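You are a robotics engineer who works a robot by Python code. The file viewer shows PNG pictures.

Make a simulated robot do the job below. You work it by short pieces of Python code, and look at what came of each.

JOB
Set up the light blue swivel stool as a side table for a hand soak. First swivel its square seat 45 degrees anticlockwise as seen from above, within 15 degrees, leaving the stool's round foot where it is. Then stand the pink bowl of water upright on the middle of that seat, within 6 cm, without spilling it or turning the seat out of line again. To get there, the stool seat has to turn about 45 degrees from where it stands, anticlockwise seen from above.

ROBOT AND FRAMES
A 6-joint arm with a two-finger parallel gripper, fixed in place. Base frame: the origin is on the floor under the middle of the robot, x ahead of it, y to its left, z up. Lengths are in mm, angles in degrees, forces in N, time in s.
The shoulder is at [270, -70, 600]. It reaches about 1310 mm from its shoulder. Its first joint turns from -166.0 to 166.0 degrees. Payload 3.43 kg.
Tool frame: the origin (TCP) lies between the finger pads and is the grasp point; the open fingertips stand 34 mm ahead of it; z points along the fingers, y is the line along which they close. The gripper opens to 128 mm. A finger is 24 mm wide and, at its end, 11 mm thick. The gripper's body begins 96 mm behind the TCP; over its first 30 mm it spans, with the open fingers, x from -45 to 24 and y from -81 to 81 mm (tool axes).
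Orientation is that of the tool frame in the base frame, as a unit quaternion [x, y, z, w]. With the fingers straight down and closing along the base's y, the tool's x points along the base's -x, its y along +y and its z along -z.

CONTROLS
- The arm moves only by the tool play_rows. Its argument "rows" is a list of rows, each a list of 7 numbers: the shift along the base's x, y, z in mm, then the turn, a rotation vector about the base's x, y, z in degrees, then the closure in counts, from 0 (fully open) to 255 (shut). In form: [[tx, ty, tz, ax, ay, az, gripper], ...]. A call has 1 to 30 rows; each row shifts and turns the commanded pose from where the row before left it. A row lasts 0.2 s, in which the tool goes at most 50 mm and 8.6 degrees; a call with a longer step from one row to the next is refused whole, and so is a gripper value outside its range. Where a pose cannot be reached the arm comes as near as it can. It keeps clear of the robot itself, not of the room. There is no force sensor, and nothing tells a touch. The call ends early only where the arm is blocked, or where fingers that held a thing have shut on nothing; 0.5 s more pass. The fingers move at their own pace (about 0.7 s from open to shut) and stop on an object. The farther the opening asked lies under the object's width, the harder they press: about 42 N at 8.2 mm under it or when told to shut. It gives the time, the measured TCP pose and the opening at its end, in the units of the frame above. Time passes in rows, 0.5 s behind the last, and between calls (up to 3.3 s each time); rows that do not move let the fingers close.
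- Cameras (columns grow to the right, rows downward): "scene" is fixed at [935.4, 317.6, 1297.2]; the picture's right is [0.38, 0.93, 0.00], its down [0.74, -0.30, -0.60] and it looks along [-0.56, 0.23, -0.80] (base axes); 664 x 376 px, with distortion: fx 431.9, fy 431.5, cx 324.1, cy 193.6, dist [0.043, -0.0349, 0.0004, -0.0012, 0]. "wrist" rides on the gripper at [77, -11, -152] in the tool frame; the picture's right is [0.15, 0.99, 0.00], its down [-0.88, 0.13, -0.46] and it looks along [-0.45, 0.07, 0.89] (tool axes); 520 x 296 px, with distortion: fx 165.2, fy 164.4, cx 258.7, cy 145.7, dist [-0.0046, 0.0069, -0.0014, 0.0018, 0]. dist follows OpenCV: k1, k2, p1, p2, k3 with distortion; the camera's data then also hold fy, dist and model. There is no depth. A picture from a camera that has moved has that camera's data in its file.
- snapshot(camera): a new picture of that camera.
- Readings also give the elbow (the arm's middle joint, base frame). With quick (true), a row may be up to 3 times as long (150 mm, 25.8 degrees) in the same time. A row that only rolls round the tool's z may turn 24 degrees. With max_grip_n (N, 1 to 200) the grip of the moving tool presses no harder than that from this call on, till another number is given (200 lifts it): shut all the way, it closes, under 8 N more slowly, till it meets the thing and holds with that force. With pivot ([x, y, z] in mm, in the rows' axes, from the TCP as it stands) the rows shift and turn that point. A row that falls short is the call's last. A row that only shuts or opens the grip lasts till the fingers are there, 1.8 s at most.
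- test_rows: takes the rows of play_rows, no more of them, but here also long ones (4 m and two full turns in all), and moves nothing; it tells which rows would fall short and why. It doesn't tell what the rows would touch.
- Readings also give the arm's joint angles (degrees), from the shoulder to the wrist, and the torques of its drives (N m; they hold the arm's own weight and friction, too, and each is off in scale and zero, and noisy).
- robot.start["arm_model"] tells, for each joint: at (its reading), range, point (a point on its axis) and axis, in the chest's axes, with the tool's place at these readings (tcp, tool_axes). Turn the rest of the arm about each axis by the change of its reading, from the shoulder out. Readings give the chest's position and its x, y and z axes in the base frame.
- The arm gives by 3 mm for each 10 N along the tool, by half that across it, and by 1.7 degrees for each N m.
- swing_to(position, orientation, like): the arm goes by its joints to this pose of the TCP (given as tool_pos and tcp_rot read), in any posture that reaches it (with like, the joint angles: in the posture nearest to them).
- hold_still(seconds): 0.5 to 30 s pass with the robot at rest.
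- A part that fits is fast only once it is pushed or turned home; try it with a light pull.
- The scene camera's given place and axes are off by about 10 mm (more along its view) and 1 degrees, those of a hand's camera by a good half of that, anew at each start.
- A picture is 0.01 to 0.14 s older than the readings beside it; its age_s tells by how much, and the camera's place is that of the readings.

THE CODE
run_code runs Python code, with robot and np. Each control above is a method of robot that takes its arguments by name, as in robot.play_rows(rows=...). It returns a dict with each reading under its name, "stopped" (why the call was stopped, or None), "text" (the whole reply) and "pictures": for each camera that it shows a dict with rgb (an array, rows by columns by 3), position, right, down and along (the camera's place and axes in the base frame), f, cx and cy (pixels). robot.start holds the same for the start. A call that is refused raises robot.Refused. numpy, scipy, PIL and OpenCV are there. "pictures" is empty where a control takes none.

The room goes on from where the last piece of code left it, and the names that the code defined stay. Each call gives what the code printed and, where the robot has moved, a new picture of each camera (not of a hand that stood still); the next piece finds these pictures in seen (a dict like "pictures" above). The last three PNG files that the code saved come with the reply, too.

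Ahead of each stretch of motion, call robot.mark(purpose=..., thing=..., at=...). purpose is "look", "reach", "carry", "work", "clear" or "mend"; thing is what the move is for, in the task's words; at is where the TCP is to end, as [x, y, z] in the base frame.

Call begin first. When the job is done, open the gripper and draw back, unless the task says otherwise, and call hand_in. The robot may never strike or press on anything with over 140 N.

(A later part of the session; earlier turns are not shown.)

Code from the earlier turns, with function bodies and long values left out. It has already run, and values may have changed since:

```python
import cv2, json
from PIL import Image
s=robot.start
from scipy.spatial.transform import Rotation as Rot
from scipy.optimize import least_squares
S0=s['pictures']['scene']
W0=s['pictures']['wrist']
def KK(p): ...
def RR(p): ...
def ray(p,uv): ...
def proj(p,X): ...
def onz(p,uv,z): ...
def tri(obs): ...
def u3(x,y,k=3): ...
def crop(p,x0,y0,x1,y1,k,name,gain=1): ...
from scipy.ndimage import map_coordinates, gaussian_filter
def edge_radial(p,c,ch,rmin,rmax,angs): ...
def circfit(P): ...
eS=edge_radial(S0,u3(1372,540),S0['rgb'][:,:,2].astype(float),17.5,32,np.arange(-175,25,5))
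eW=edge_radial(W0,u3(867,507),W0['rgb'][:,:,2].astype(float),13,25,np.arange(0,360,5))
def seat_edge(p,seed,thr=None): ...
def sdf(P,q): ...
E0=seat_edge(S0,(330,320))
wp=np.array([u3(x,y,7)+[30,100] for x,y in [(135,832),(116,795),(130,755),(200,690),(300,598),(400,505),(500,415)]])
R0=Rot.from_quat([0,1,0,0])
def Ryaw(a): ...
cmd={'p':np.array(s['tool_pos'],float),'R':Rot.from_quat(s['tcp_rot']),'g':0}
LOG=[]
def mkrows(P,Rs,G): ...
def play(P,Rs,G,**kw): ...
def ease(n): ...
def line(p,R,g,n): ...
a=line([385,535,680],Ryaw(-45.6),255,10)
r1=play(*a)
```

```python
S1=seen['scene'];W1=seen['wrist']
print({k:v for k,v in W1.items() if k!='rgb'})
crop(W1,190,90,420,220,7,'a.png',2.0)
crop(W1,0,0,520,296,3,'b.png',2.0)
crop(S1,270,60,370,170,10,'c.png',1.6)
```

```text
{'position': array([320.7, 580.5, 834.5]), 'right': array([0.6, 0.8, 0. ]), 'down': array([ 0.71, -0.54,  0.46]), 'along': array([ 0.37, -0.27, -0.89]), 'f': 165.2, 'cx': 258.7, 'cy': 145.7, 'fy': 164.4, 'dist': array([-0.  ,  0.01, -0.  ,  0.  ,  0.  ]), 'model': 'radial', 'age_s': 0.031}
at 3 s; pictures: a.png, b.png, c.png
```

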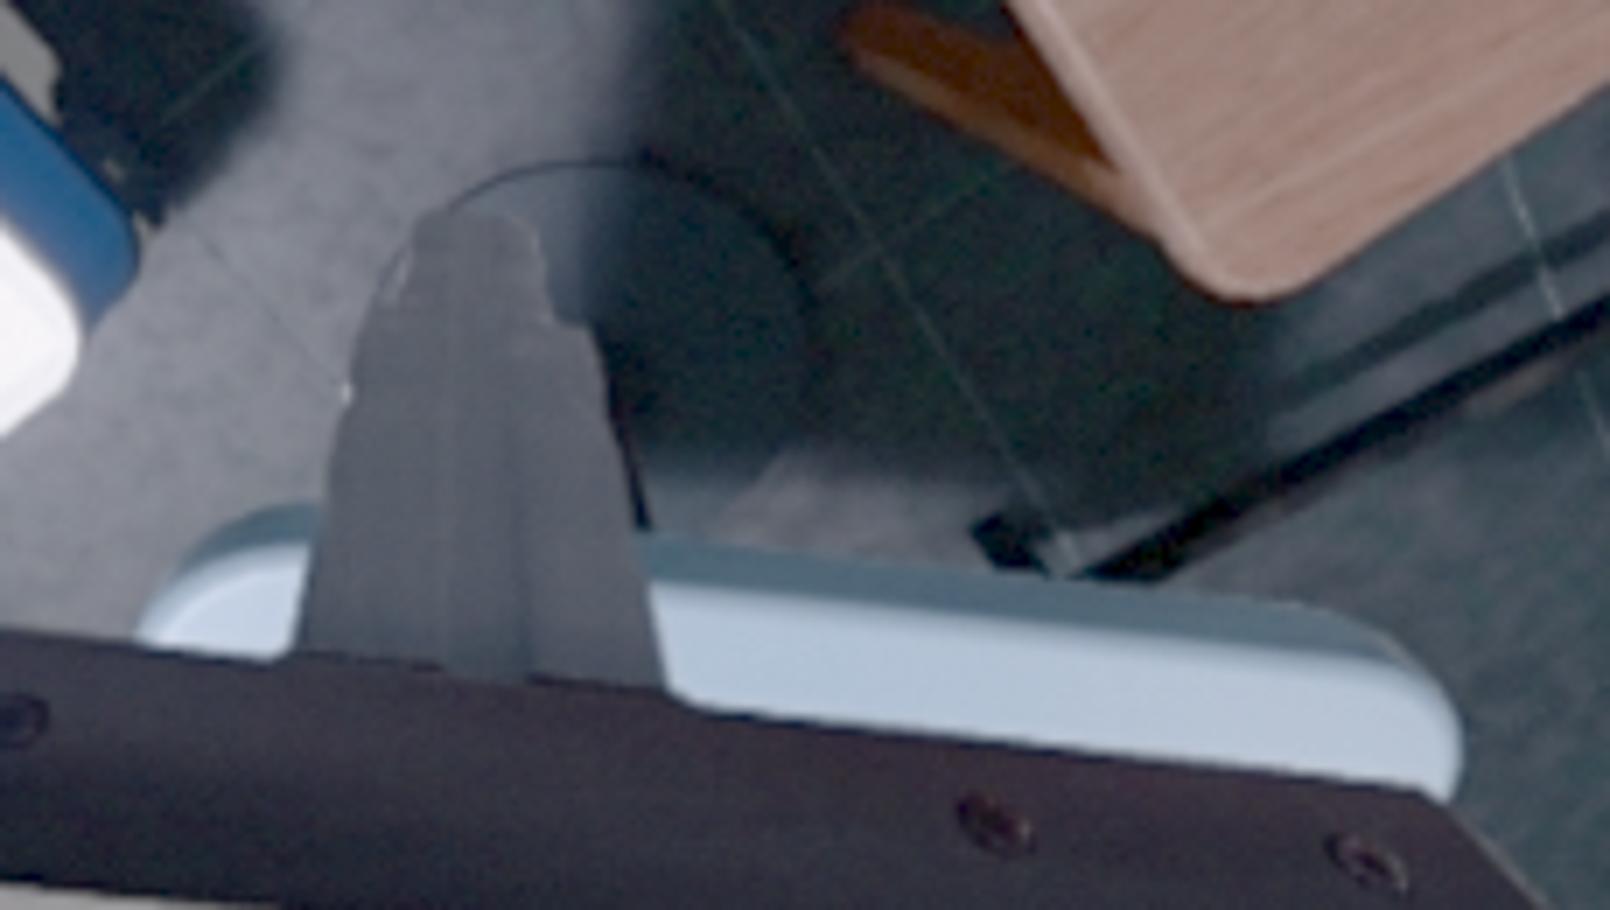

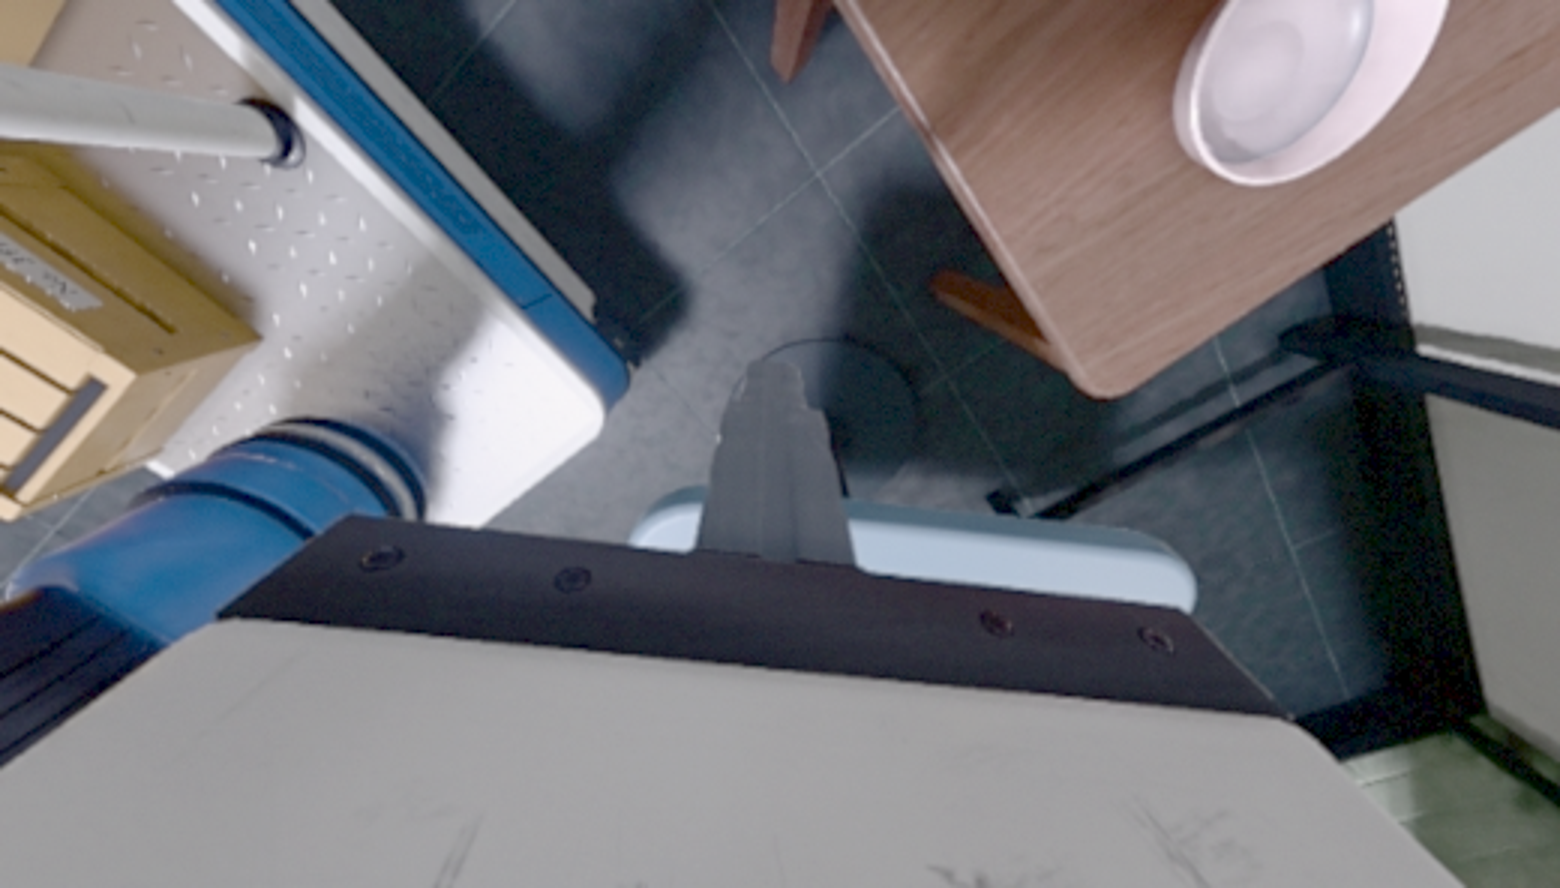

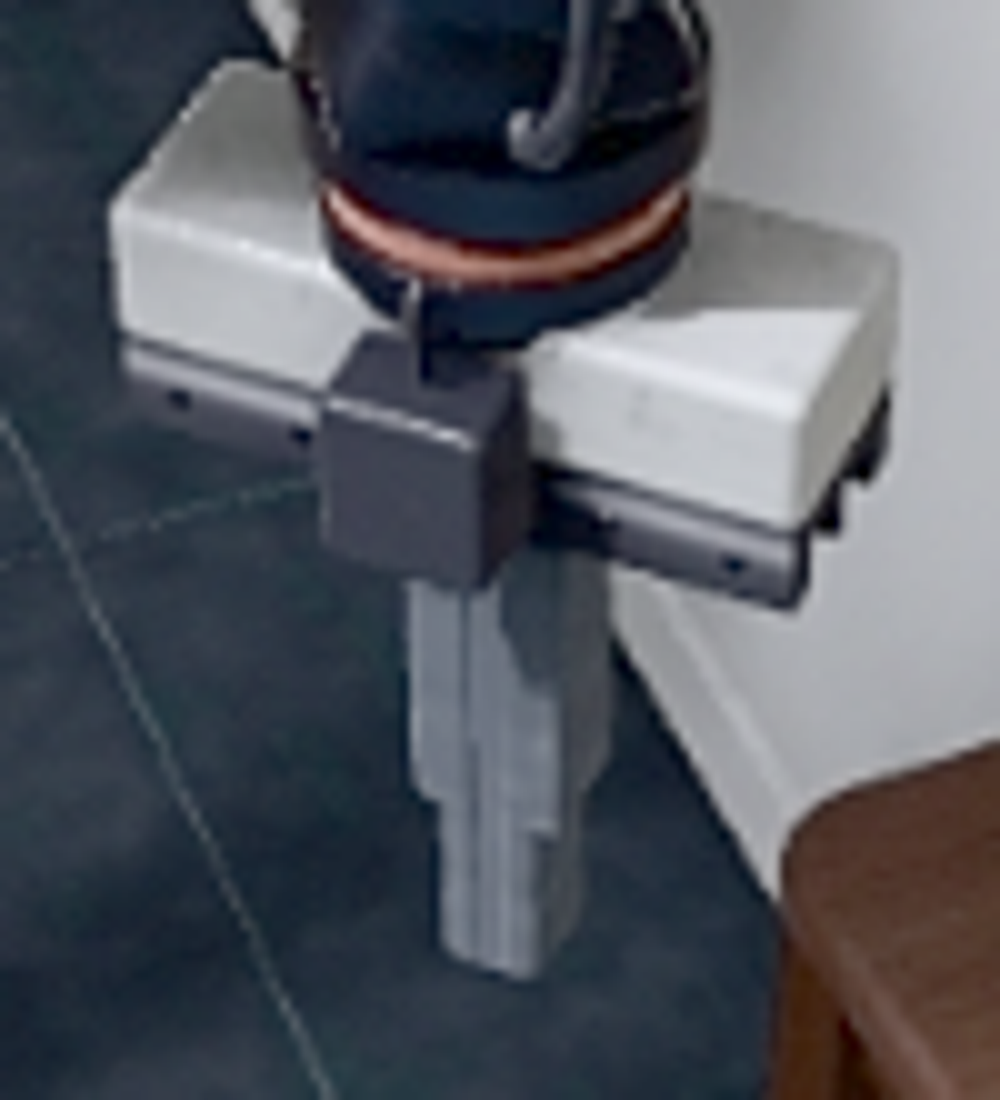

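```python
def adjS(p,x):
    q=dict(p);R=Rot.from_rotvec(np.radians(x[3:6]))
    q['position']=p['position']+x[:3]
    for k in('right','down','along'):q[k]=R.apply(p[k])
    return q
def adjW(p,x):
    q=dict(p);M=RR(p);R=Rot.from_rotvec(np.radians(x[3:6])@M)
    q['position']=p['position']+x[:3]@M
    for k in('right','down','along'):q[k]=R.apply(p[k])
    return q
def T(r,v): return np.array(r['tool_pos'])+Rot.from_quat(r['tcp_rot']).apply(v)
def refine_edges(p,pts3,cen3,ch,w=3):
    uv=proj(p,pts3);c=proj(p,cen3)[0];out=[]
    tang=np.roll(uv,-1,0)-np.roll(uv,1,0)
    for q,t in zip(uv,tang):
        if not(5<q[0]<ch.shape[1]-5 and 5<q[1]<ch.shape[0]-5):continue
        n=np.array([t[1],-t[0]]);n/=np.linalg.norm(n)
        if n@(q-c)<0:n=-n
        r=np.arange(-w,w,0.1);v=map_coordinates(ch,[q[1]+r*n[1],q[0]+r*n[0]],order=3,mode='nearest')
        g=np.gradient(gaussian_filter(v,3));i=np.argmin(g)
        if 2<i<len(r)-3: out.append(q+r[i]*n)
    return np.array(out)
def circ(c,r,n=72):
    a=np.linspace(0,2*np.pi,n,endpoint=False);return np.array(c)+np.c_[r*np.cos(a),r*np.sin(a),0*a]
eW1=refine_edges(W1,circ([456,845,490],61),[456,845,490],W1['rgb'][:,:,2].astype(float),6)
A=lambda L:np.array([u3(x,y,7)+[190,90] for x,y in L])
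top1=A([(660,585),(800,600),(1000,620),(1200,643),(1300,655),(290,545),(240,553)])
sil1=A([(1463,750),(1450,705),(1455,785),(140,628)])
bot1=A([(660,532),(800,548),(960,566),(1200,592),(1280,602),(305,503),(260,510)])
foot1=A([(460,203),(520,172),(600,160),(680,175),(760,222),(805,290),(810,370),(385,275)])
foot0=np.array([u3(x,y,7)+[30,100] for x,y in [(1220,168),(1280,200),(1330,250),(1360,310),(1368,360)]])
flS=[(u3(503,303,5)+[150,0],(-2,0)),(u3(634,573,5)+[150,0],(-1,0)),(u3(793,908,5)+[150,0],(0,0)),(u3(1586,1016),(2,1))]
flW0=[(u3(1252,20,5),(0,0)),(u3(524,717,5),(2,-2)),(u3(152,672,5),(2,-3)),(u3(290,935,5),(3,-3))]
flW1=[(u3(818,175),(1,0)),(u3(880,245,7)+[190,90],(2,0)),(u3(1294,548),(4,1))]
print(onz(S0,[f[0] for f in flS],0),onz(W1,[f[0] for f in flW1],0))
def res(x,parts=False):
    xs,xw=x[:6],x[6:12];Sa,Wa0,Wa1=adjS(S0,xs),adjW(W0,xw),adjW(W1,xw)
    q=x[12:17];zt,zb=x[17:19];b=x[19:23];g=x[23:27];fr=x[27]
    o={}
    o['prior']=np.r_[xs[:3]/10,xs[3:]/0.8,xw[:3]/4,xw[3:]/0.5]
    Rg=Rot.from_euler('z',g[2],degrees=True)
    o['floor']=np.concatenate([(proj(p,Rg.apply([i*g[3],j*g[3],0])+[g[0],g[1],0])[0]-uv)/0.5 for p,F in((Sa,flS),(Wa0,flW0),(Wa1,flW1)) for uv,(i,j) in F])
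    o['seatS']=(sdf(onz(Sa,E0[::12],zt-2),q)+1.5)/2.5
    o['seatW']=np.r_[sdf(onz(Wa0,wp[1:],zt-3),q)/4,sdf(onz(Wa1,top1,zt-4),q)/2.5,sdf(onz(Wa1,sil1,zt-4),q)/2.5,sdf(onz(Wa1,bot1,zb),q)/2.5]
    o['bowl']=np.concatenate([(np.linalg.norm(onz(p,e[::3],b[2])[:,:2]-b[:2],axis=1)-b[3])/1.0 for p,e in((Sa,eS),(Wa0,eW),(Wa1,eW1))])
    o['foot']=np.concatenate([(np.linalg.norm(onz(p,e,8)[:,:2]-q[:2],axis=1)-fr)/5 for p,e in((Wa0,foot0),(Wa1,foot1))])
    o['tips']=np.r_[proj(Sa,T(s,[-11,-69,34]))[0]-(u3(248,828,12)+[330,0]),proj(Sa,T(s,[-11,69,34]))[0]-(u3(965,646,12)+[330,0]),proj(Sa,T(r1,[-11,0,34]))[0]-(u3(490,968,10)+[270,60]),
        proj(Wa1,T(r1,[11,0,34]))[0]-A([(472,210)])[0],proj(Wa0,T(s,[11,-64,34]))[0]-u3(1014,565,5),proj(Wa0,T(s,[11,64,34]))[0]-u3(1552,643,5)]/0.8
    o['spots']=np.concatenate([np.r_[proj(Sa,X)[0]-a,proj(Wa0,X)[0]-b_]/0.5 for X,a,b_ in (([x[28],x[29],x[32]],u3(1258,389),u3(940,296)),([x[30],x[31],x[32]],u3(1127,476),u3(765,327)))])
    return o if parts else np.concatenate(list(o.values()))
x0=np.r_[np.zeros(12),714,388,44.4,220,58,540,500,456,848,490,61,-46,645,-0.7,405,176,240,878,291,719,450]
sol=least_squares(res,x0,loss='soft_l1');x=sol.x
sd=np.sqrt(np.diag(np.linalg.inv(sol.jac.T@sol.jac)))
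for n,a_,b_ in(('scene',0,6),('wrist',6,12),('seat',12,19),('bowl',19,23),('grid',23,27),('rest',27,33)):print(n,x[a_:b_],sd[a_:b_])
for k,v in res(x,True).items():print(k,v.round(1))
```

```text
[[-853.9   663.93    0.  ]
 [-444.97  660.03    0.  ]
 [ -44.54  653.86    0.  ]
 [ 763.92 1046.04    0.  ]] [[ 349.67  638.41    0.  ]
 [ 746.03  640.59    0.  ]
 [1544.87 1039.63    0.  ]]
scene [ 3.11  5.77  4.52 -0.15 -0.09  0.81] [3.05 3.69 2.67 0.16 0.12 0.24]
wrist [ 1.2   6.95  0.86  0.17  0.55 -0.08] [0.76 0.82 1.12 0.12 0.14 0.2 ]
seat [724.67 388.5   45.21 217.57  57.9  560.6  529.38] [1.8  2.3  0.33 1.05 3.07 1.53 2.34]
bowl [455.1  849.58 500.14  60.72] [1.48 1.14 1.23 0.24]
grid [-46.27 643.18   0.15 402.82] [2.02 2.03 0.23 0.85]
rest [197.7  240.28 876.21 292.38 719.97 456.03] [2.25 1.73 1.54 1.4  1.31 1.92]
prior [ 0.3  0.6  0.5 -0.2 -0.1  1.   0.3  1.7  0.2  0.3  1.1 -0.2]
floor [ 0.3  0.7 -0.9 -0.7  0.1 -0.3  0.5 -0.3 -0.4 -0.2 -0.8  0.5  0.4  0.2  0.7 -0.6  0.4 -0.9  0.1  1.4 -1.8  0.7]
seatS [ 0.  -0.4 -0.2  0.1 -0.3  0.   0.1  0.4  0.  -0.3 -0.   0.2 -0.1  0.2 -0.2 -0.1 -0.   0.1  0.1  0.1 -0.5  0.1  0.1 -0.3  0.2 -0.2 -0.6 -0.1  0.4
  0.  -0.3  0.1 -0.2  0.3 -0.1  0. ]
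seatW [-2.1 -0.1  0.1  0.3  0.5  0.4 -0.2 -0.2  0.  -0.2 -0.4  0.4  0.5  0.2  0.   0.4  0.7  0.3  0.3  0.2  0.2  0.  -0.7 -0.6]
bowl [-1.4 -1.2  0.  -0.6  0.5  0.1 -0.  -0.   0.6  0.4  0.  -0.6 -0.5 -0.9 -0.2  0.2  0.7  0.6  0.5  0.2 -0.5 -0.6  0.4  0.5 -0.   0.   0.2 -0.3  0.3
  0.6 -0.1 -0.1  1.1  1.3  0.7 -0.1 -0.4 -0.1  0.   0.1 -0.  -0.3 -0.4 -0.9 -1.1 -0.8 -0.7 -0.1  0.7  0.8  0.3  0.1  0.2  0.2]
foot [ 0.3  0.9  0.9  0.3 -0.2 -1.   0.   0.4  0.4  0.4 -0.4 -2.5 -1.8]
tips [ 1.6 -0.3  0.1 -0.1 -0.3  0.3  0.1 -0.2  1.8  0.5 -0.2 -0.2]
spots [-0.3 -0.1  0.2  0.2  0.3  0.1 -0.3 -0.3]
at 3 s; pictures: none, as the robot has not moved
```

```python
XS,XW=x[:6].copy(),x[6:12].copy(); Q0=x[12:17].copy(); ZT=x[17]
C=np.array([723,389.]);TH=45.0
def pushpose(phi,gap=0,z=545):
    an=np.radians(TH+90+phi);n=np.array([np.cos(an),np.sin(an)]);t=np.array([-n[1],n[0]])
    return np.r_[C+(229.6+gap)*n+138*t,z],Ryaw(TH-90+phi)
p,R=pushpose(0,22);print(p)
u=ease(8);p0=cmd['p'];ctl=np.r_[p[:2]+0.15*(p0[:2]-p[:2]),630]
P=[(1-v)**2*p0+2*v*(1-v)*ctl+v*v*p for v in u]
rv=(R*cmd['R'].inv()).as_rotvec();Rs=[Rot.from_rotvec(rv*v)*cmd['R'] for v in u]
arc=[pushpose(f) for f in np.linspace(0,45,10)]
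print(robot.test_rows(rows=mkrows(P+[a[0] for a in arc],Rs+[a[1] for a in arc],[255]*18))['text'])
robot.mark(purpose='reach',thing='square seat of the light blue swivel stool',at=p.tolist())
r2=play(P,Rs,[255]*8)
```

```text
[447.51 469.33 545.  ]
every row is in reach
time_s: 5.2
tool_pos: [446.1, 467.8, 547.5]
tcp_rot: [0.384, 0.923, 0.0, 0.0]
opening: 0.0
joint angles: [-71.9, 16.8, 0.0, 121.7, 0.1, 41.4, 116.9]
joint torques: [-0.12, -31.45, -0.51, -11.14, -0.13, 0.11, -0.04]
elbow: [333.8, 130.6, 1136.2]
joints allow a turn about the tool's z of: [50.0, -290.0]
chest position: [271.4, 0.2, 598.5]
chest axes: [[1.0, -0.0001, -0.0013], [0.0001, 1.0, -0.001], [0.0013, 0.001, 1.0]]
stopped None cmd [447.51 469.33 545.  ] rot err [ 0.    0.   -0.18]
at 5 s; pictures: scene, wrist
```

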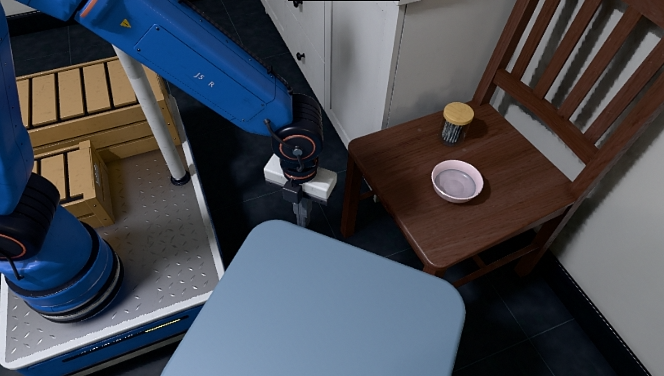

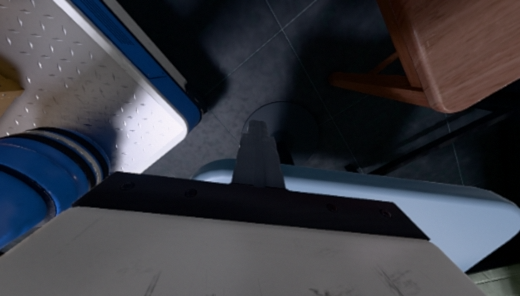

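```python
S2=seen['scene'];W2=seen['wrist']
def outline(q,z):
    cx,cy,th,h,r=q;pts=[]
    for k in range(4):
        c=(h-r)*np.sqrt(2)*np.array([np.cos(np.radians(th+45+90*k)),np.sin(np.radians(th+45+90*k))])
        for a in np.linspace(0,90,8):pts.append([cx,cy]+c+r*np.array([np.cos(np.radians(th+90*k+a)),np.sin(np.radians(th+90*k+a))]))
    pts=np.array(pts);o=[]
    for a,b in zip(pts,np.roll(pts,-1,0)):
        n=max(1,int(np.linalg.norm(b-a)/10));o+=[a+(b-a)*i/n for i in range(n)]
    o=np.array(o);return np.c_[o,np.full(len(o),z)]
def overlay(p,sets,name,k=3,gain=1.8,box=None):
    a=(255*(p['rgb']/255.)**(1/gain)).astype(np.uint8);off=np.zeros(2)
    if box: a=a[box[1]:box[3],box[0]:box[2]];off=np.array(box[:2])
    a=cv2.resize(a,None,fx=k,fy=k,interpolation=cv2.INTER_CUBIC)
    for X,col in sets:
        for uv in proj(p,X):
            v=(uv-off+.5)*k-.5
            if np.all(np.abs(v)<5000):cv2.circle(a,(int(round(v[0])),int(round(v[1]))),2,col,-1)
    Image.fromarray(a).save(name)
overlay(adjW(W2,XW),[(outline(Q0,557),(255,0,0)),(outline(Q0,529),(0,255,0)),(circ([*Q0[:2],8],198,36),(255,255,0))],'a.png')
def fitseat(p,seed,q0,excl=None):
    E=seat_edge(p,seed);P=onz(adjS(p,XS),E,ZT-2)
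    f=lambda v:sdf(P,np.r_[v,Q0[3:]])+1.5
    r=least_squares(f,q0,loss='cauchy',f_scale=6);r=least_squares(f,r.x,loss='cauchy',f_scale=1)
    return r.x,np.mean(np.abs(r.fun)<2.5)
print(fitseat(S2,(330,320),Q0[:3]))
```

```text
(array([724.85, 388.17,  45.14]), np.float64(1.0))
at 5 s; pictures: a.png
```

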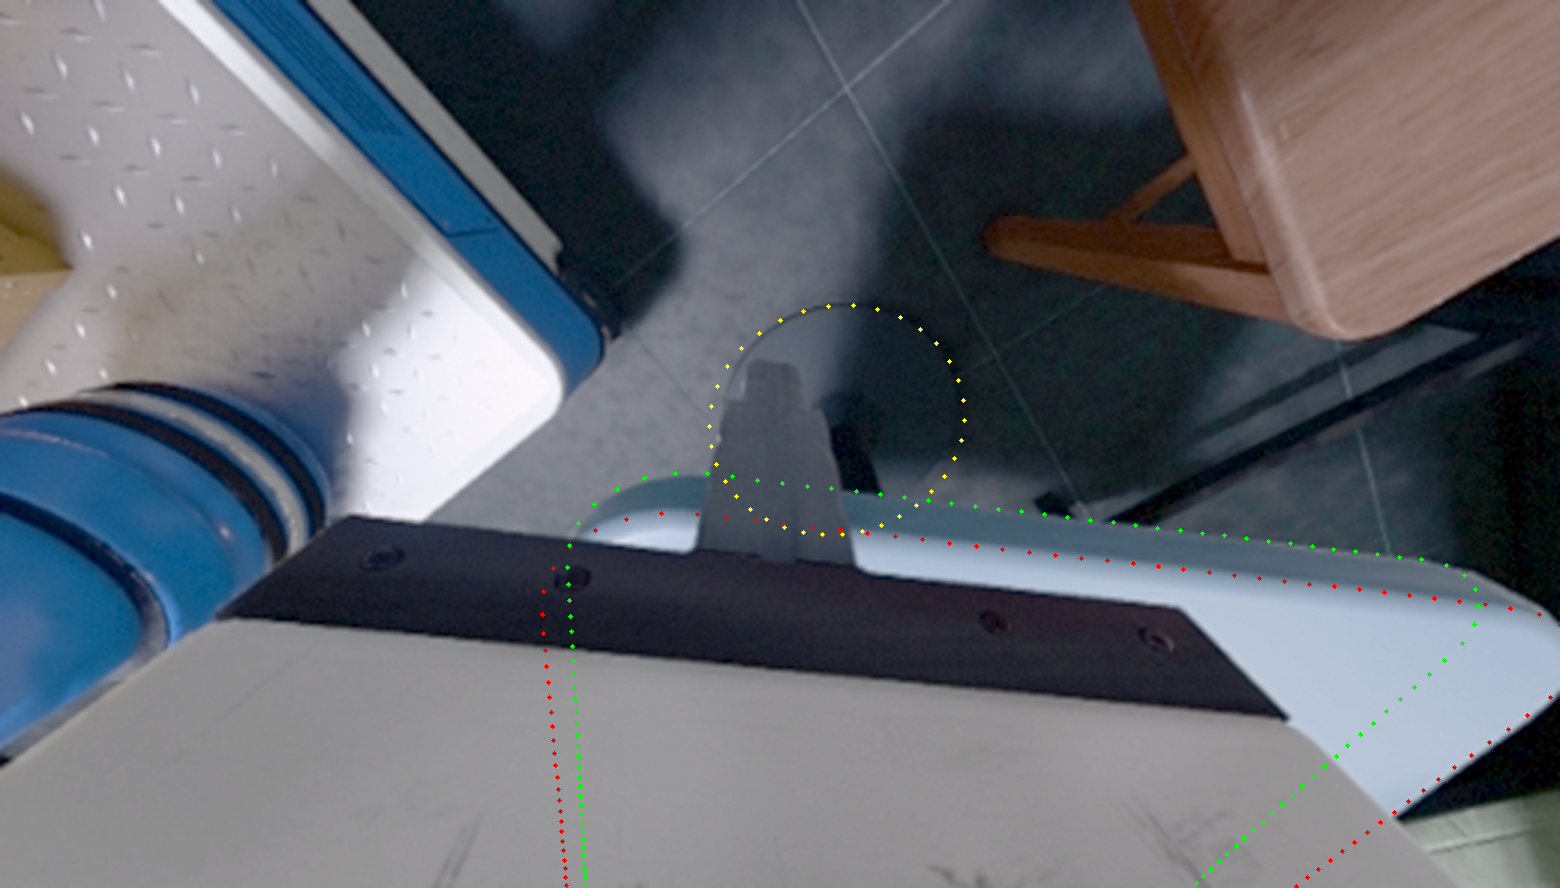

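```python
C=np.array([724,389.])
poses=[pushpose(0,g) for g in (19,13,7,2)]+[pushpose(f,0) for f in (0.8,2.2,4,6,8,10,12,13.5,14.5,15)]
robot.mark(purpose='work',thing='square seat of the light blue swivel stool',at=pushpose(45)[0].tolist())
r3=play([a[0] for a in poses],[a[1] for a in poses],[255]*len(poses))
S3=robot.snapshot(camera='scene')['pictures']['scene']
print(fitseat(S3,(330,320),[724,389,60]))
```

```text
time_s: 8.3
tool_pos: [453.9, 383.3, 546.9]
tcp_rot: [0.259, 0.966, -0.001, 0.0]
opening: 0.0
joint angles: [-68.0, 10.8, 0.0, 130.8, 0.0, 38.5, 98.0]
joint torques: [0.43, -25.45, -0.34, -10.51, -0.33, 0.33, 0.02]
elbow: [326.0, 71.3, 1155.6]
joints allow a turn about the tool's z of: [70.0, -270.0]
chest position: [271.4, 0.1, 598.5]
chest axes: [[1.0, 0.0, -0.0013], [0.0, 1.0, -0.0006], [0.0013, 0.0006, 1.0]]
stopped None cmd [456.16 384.29 545.  ] rot err [-0.11  0.03 -0.02]
(array([728.25, 392.41,  60.74]), np.float64(1.0))
at 8 s; pictures: scene, wrist
```

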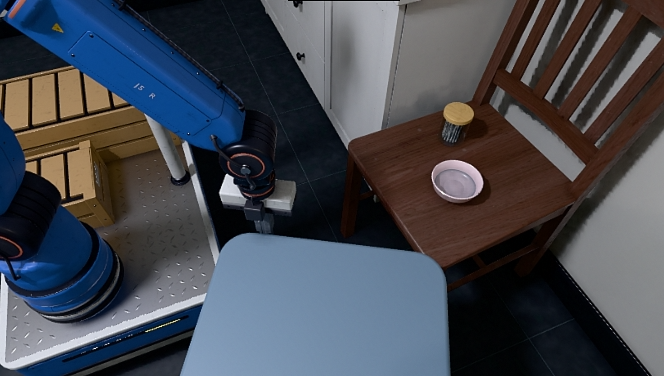

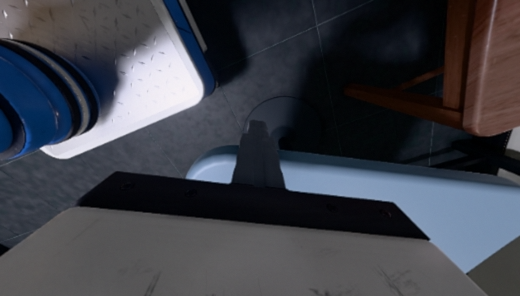

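```python
W3=seen['wrist'];q3=np.r_[fitseat(S3,(330,320),[724,389,60])[0],Q0[3:]]
overlay(adjW(W3,XW),[(outline(q3,557),(255,0,0)),(outline(q3,529),(0,255,0)),(circ([*Q0[:2],8],198,36),(255,255,0))],'a.png',gain=2.2)
def ortho(p,z,x0,x1,y0,y1,res=1.0,gain=2.2):
    ys=np.arange(y0,y1,res);xs=np.arange(x0,x1,res);Y,X=np.meshgrid(ys,xs)
    uv=proj(p,np.c_[X.ravel(),Y.ravel(),np.full(X.size,z)]).reshape(*X.shape,2).astype(np.float32)
    a=(255*(p['rgb']/255.)**(1/gain)).astype(np.uint8)
    return cv2.remap(a,uv[...,0],uv[...,1],cv2.INTER_CUBIC)
def footview(Ws,name):
    ims=[]
    for w in Ws:
        o=ortho(adjW(w,XW),5,300,1000,130,730)
        for a in np.linspace(0,2*np.pi,24,endpoint=False):cv2.circle(o,(int(388.5-130+198*np.sin(a)),int(724.7-300+198*np.cos(a))),2,(255,255,0),-1)
        ims.append(o)
    Image.fromarray(np.hstack(ims)).save(name)
footview([W1,W2,W3],'b.png')
```

```text
at 8 s; pictures: a.png, b.png
```

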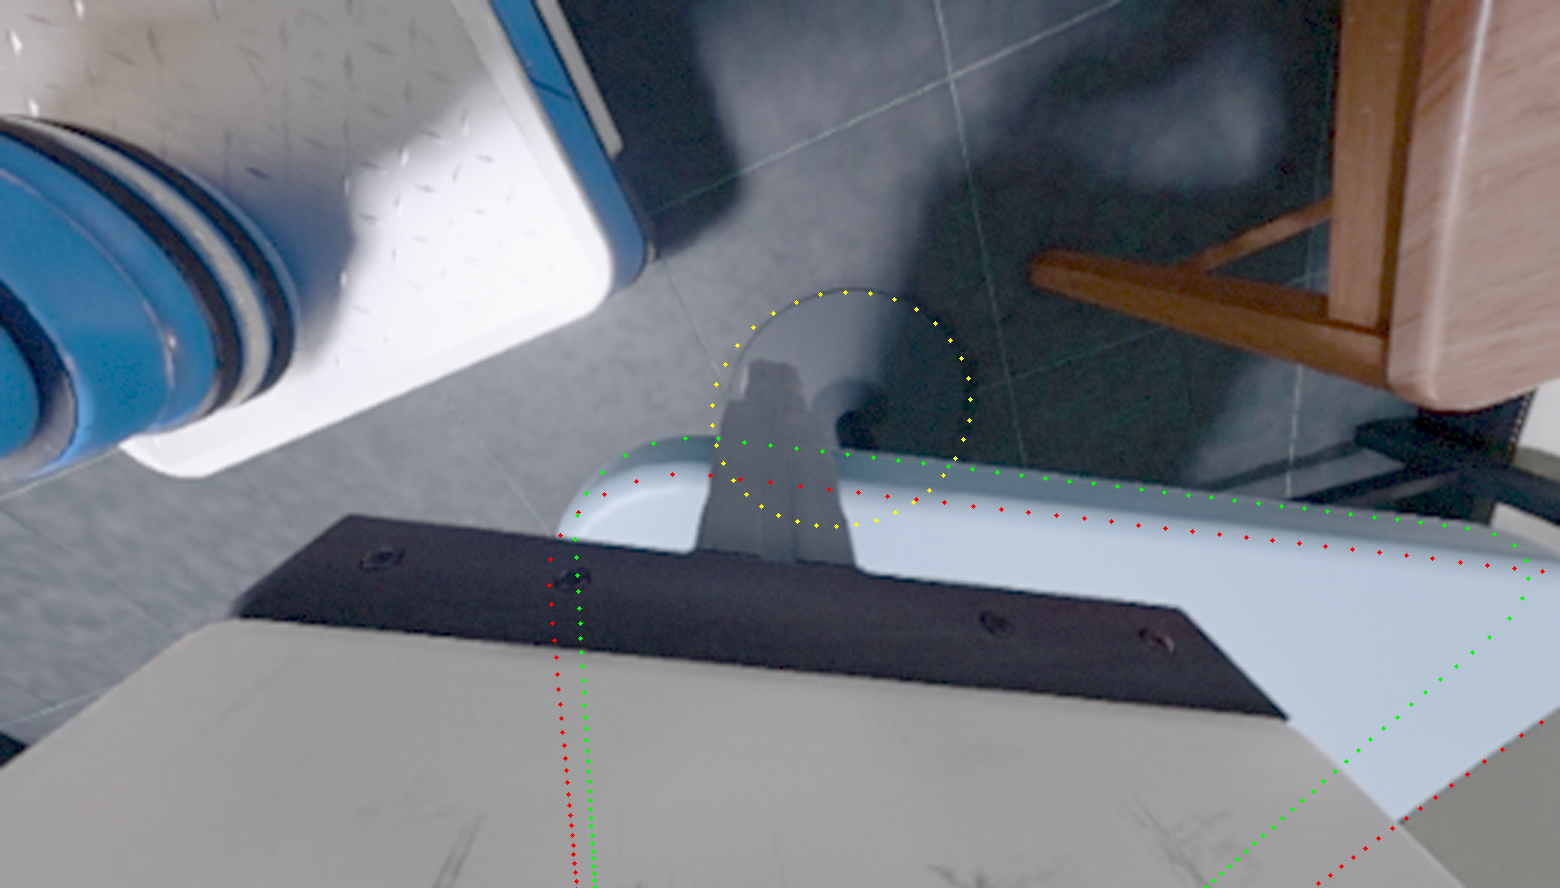

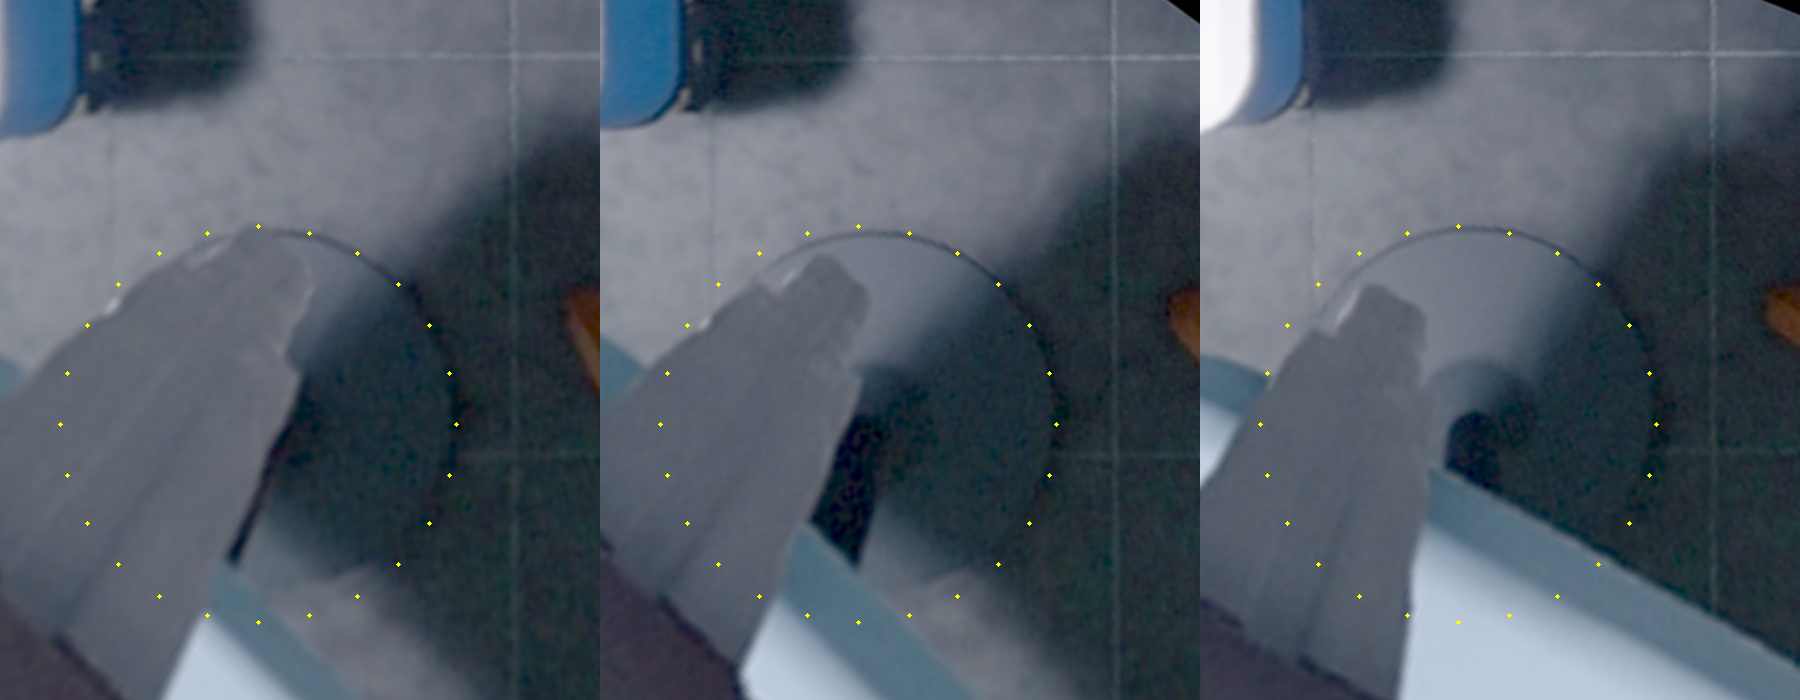

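```python
AX=np.array([711,403,0.])
v=np.r_[0.25,0.6,0.9,np.ones(10),0.85,0.65,0.4,0.2];f=np.cumsum(v)/v.sum()*29.4
P=[AX+Rot.from_euler('z',a,degrees=True).apply(cmd['p']-AX) for a in f];Rs=[Rot.from_euler('z',a,degrees=True)*cmd['R'] for a in f]
robot.mark(purpose='work',thing='square seat of the light blue swivel stool',at=P[-1].tolist())
r4=play(P,Rs,[255]*len(P))
S4=robot.snapshot(camera='scene')['pictures']['scene']
print(fitseat(S4,(330,320),[730,402,90]))
```

```text
time_s: 12.2
tool_pos: [495.5, 259.9, 546.9]
tcp_rot: [0.006, 1.0, 0.0, 0.0]
opening: 0.0
joint angles: [-55.7, 3.3, 0.0, 140.9, 0.0, 35.6, 56.3]
joint torques: [0.65, -18.46, -0.7, -11.79, -0.48, -0.24, 0.13]
elbow: [317.1, -7.9, 1167.3]
joints allow a turn about the tool's z of: [110.0, -230.0]
chest position: [271.4, -0.2, 598.5]
chest axes: [[1.0, 0.0, -0.0013], [0.0, 1.0, -0.0002], [0.0013, 0.0002, 1.0]]
stopped None cmd [498.17 261.6  545.  ] rot err [ 0.    0.   -0.09]
(array([731.3 , 402.07,  89.99]), np.float64(0.7775280898876404))
at 12 s; pictures: scene, wrist
```

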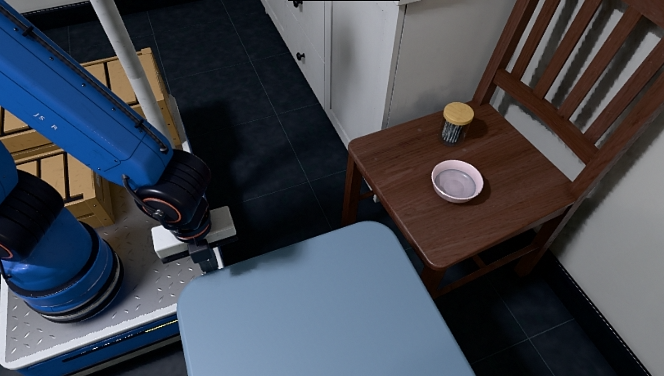

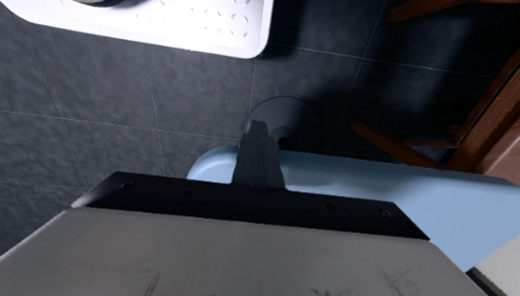

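```python
W4=seen['wrist']
def bez(pts,u):
    from math import comb
    pts=np.array(pts,float);n=len(pts)-1
    return [sum(comb(n,i)*(1-t)**(n-i)*t**i*pts[i] for i in range(n+1)) for t in u]
N=21
P=bez([cmd['p'],[440,265,600],[455,480,660],[455,780,650],[456,850,575]],ease(N)*0.6+0.4*np.arange(1,N+1)/N)
rv=(Ryaw(0)*cmd['R'].inv()).as_rotvec();Rs=[Rot.from_rotvec(rv*v)*cmd['R'] for v in ease(N)]
G=[255]*6+[0]*(N-6)
print(np.array(P).round(0),np.linalg.norm(np.array(mkrows(P,Rs,G))[:,:3],axis=1))
t=robot.test_rows(rows=mkrows(P,Rs,G))['text'];print(t)
if 'every row' in t and np.linalg.norm(np.array(mkrows(P,Rs,G))[:,:3],axis=1).max()<50:
    robot.mark(purpose='reach',thing='pink bowl of water',at=[455,850,508])
    r5=play(P,Rs,G)
```

```text
[[493. 263. 550.]
 [487. 266. 556.]
 [481. 272. 564.]
 [475. 283. 573.]
 [469. 300. 583.]
 [464. 324. 593.]
 [460. 355. 603.]
 [457. 392. 613.]
 [455. 436. 621.]
 [454. 485. 628.]
 [454. 537. 632.]
 [454. 589. 633.]
 [454. 640. 632.]
 [455. 687. 629.]
 [455. 729. 623.]
 [455. 765. 616.]
 [455. 794. 607.]
 [456. 816. 598.]
 [456. 832. 589.]
 [456. 843. 582.]
 [456. 850. 575.]] [ 7.09  9.2  11.89 15.58 20.45 26.31 32.72 39.09 44.77 49.17 51.81 52.4  50.88 47.44 42.46 36.47 30.09 23.87 18.25 13.47  9.53]
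every row is in reach
at 12 s; pictures: scene, wrist
```

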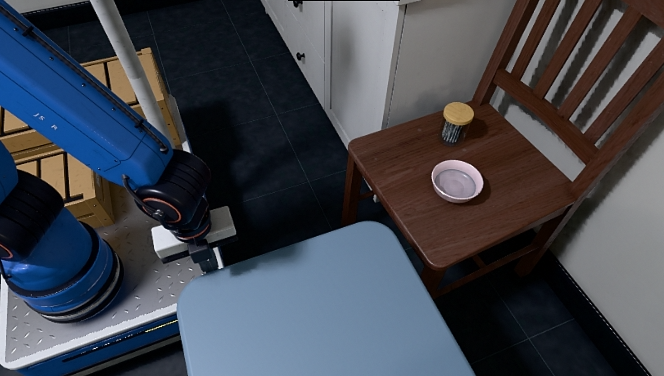

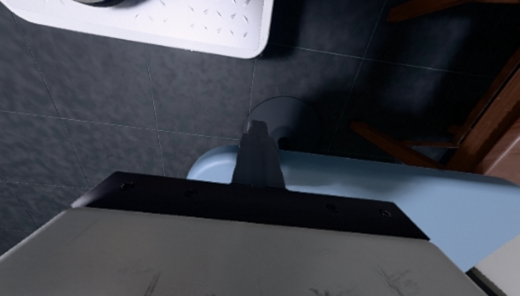

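```python
def along(curve,u):
    c=np.array(curve);L=np.r_[0,np.cumsum(np.linalg.norm(np.diff(c,axis=0),axis=1))]
    return [np.array([np.interp(t*L[-1],L,c[:,k]) for k in range(3)]) for t in u]
v=np.r_[0.15,0.35,0.6,0.85,np.ones(11),0.85,0.6,0.35,0.12];u=np.cumsum(v)/v.sum();N=len(u)
P=along(bez([cmd['p'],[440,265,600],[455,480,660],[455,780,650],[456,850,575]],np.linspace(0,1,400)),u)
Rs=[Rot.from_rotvec(rv*t)*cmd['R'] for t in u];G=[255]*4+[0]*(N-4)
robot.mark(purpose='reach',thing='pink bowl of water',at=[455,850,508])
r5=play(P,Rs,G)
```

```text
time_s: 16.4
tool_pos: [453.3, 848.2, 576.8]
tcp_rot: [0.001, 1.0, 0.003, 0.0]
opening: 127.9
joint angles: [-78.7, 48.4, 0.0, 60.5, 0.1, 70.7, 78.7]
joint torques: [-0.11, -58.94, -0.66, -15.15, 0.02, 0.03, 0.01]
elbow: [360.6, 378.9, 946.6]
joints allow a turn about the tool's z of: [90.0, -250.0]
chest position: [271.2, 0.5, 598.9]
chest axes: [[1.0, 0.0001, -0.0014], [-0.0001, 1.0, -0.0025], [0.0014, 0.0025, 1.0]]
stopped None cmd [456. 850. 575.] rot err [ 0.34 -0.   -0.11]
at 16 s; pictures: scene, wrist
```

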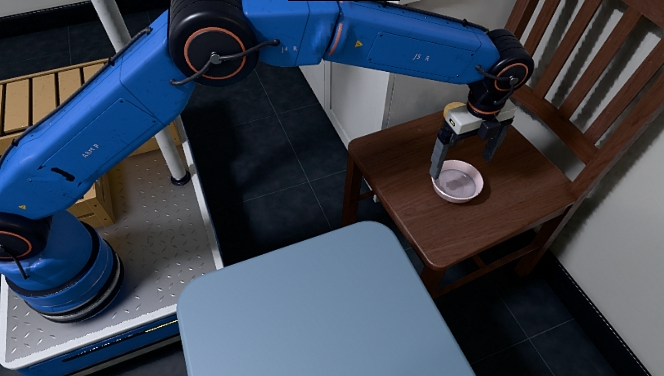

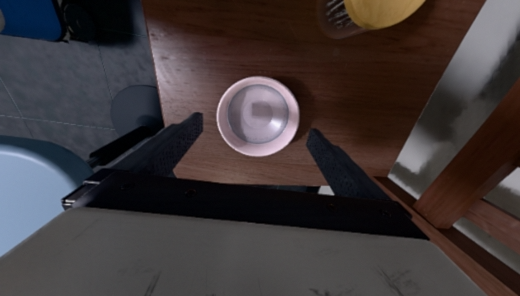

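```python
S5=seen['scene'];W5=seen['wrist']
print(fitseat(S5,(330,320),[730,402,90]))
eW5=refine_edges(adjW(W5,XW),circ([455,849.6,500],60.5),[455,849.6,500],W5['rgb'][:,:,1].astype(float),5)
for z in (490,495,500,505):print(z,[ (c.round(1),round(r,1),round(sd_,2)) for c,r,sd_ in (circfit(onz(adjW(W5,XW),eW5,z)),circfit(onz(adjW(W0,XW),eW,z)),circfit(onz(adjW(W1,XW),eW1,z)),circfit(onz(adjS(S0,XS),eS,z)))])
fing=[T(r5,[xx,yy,zz]) for xx in(-12,12) for yy in(-64,64) for zz in range(-40,35,8)]+[T(r5,[xx,yy,34]) for xx in(-12,0,12) for yy in(-64,64)]
overlay(adjW(W5,XW),[(circ([455,849.6,500],60.5,36),(0,255,0)),(fing,(255,0,0))],'a.png',k=7,box=(150,60,380,200),gain=1.8)
crop(W5,180,65,340,175,10,'b.png',1.7)
crop(S5,410,100,520,215,10,'c.png',1.5)
print(W5['position'],T(r5,[77,-11,-152]))
```

```text
(array([730.35, 401.87,  89.81]), np.float64(0.9954128440366973))
490 [(array([460. , 850.9]), np.float64(62.6), np.float64(0.19)), (array([461.7, 853. ]), np.float64(62.4), np.float64(0.46)), (array([459.9, 857.1]), np.float64(61.9), np.float64(0.31)), (array([448.2, 857.2]), np.float64(60.6), np.float64(0.3))]
495 [(array([458.4, 850.6]), np.float64(61.3), np.float64(0.19)), (array([458.4, 851.4]), np.float64(61.7), np.float64(0.45)), (array([458. , 853.1]), np.float64(61.0), np.float64(0.31)), (array([451.2, 853.9]), np.float64(60.2), np.float64(0.3))]
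500 [(array([456.8, 850.3]), np.float64(60.0), np.float64(0.18)), (array([455. , 849.7]), np.float64(61.0), np.float64(0.45)), (array([456. , 849.1]), np.float64(60.1), np.float64(0.3)), (array([454.3, 850.6]), np.float64(59.8), np.float64(0.3))]
505 [(array([455.2, 850.1]), np.float64(58.7), np.float64(0.18)), (array([451.7, 848.1]), np.float64(60.3), np.float64(0.44)), (array([454.1, 845. ]), np.float64(59.2), np.float64(0.3)), (array([457.3, 847.4]), np.float64(59.4), np.float64(0.3))]
[375.6 835.4 729.1] [376.28 836.44 728.73]
at 16 s; pictures: a.png, b.png, c.png
```

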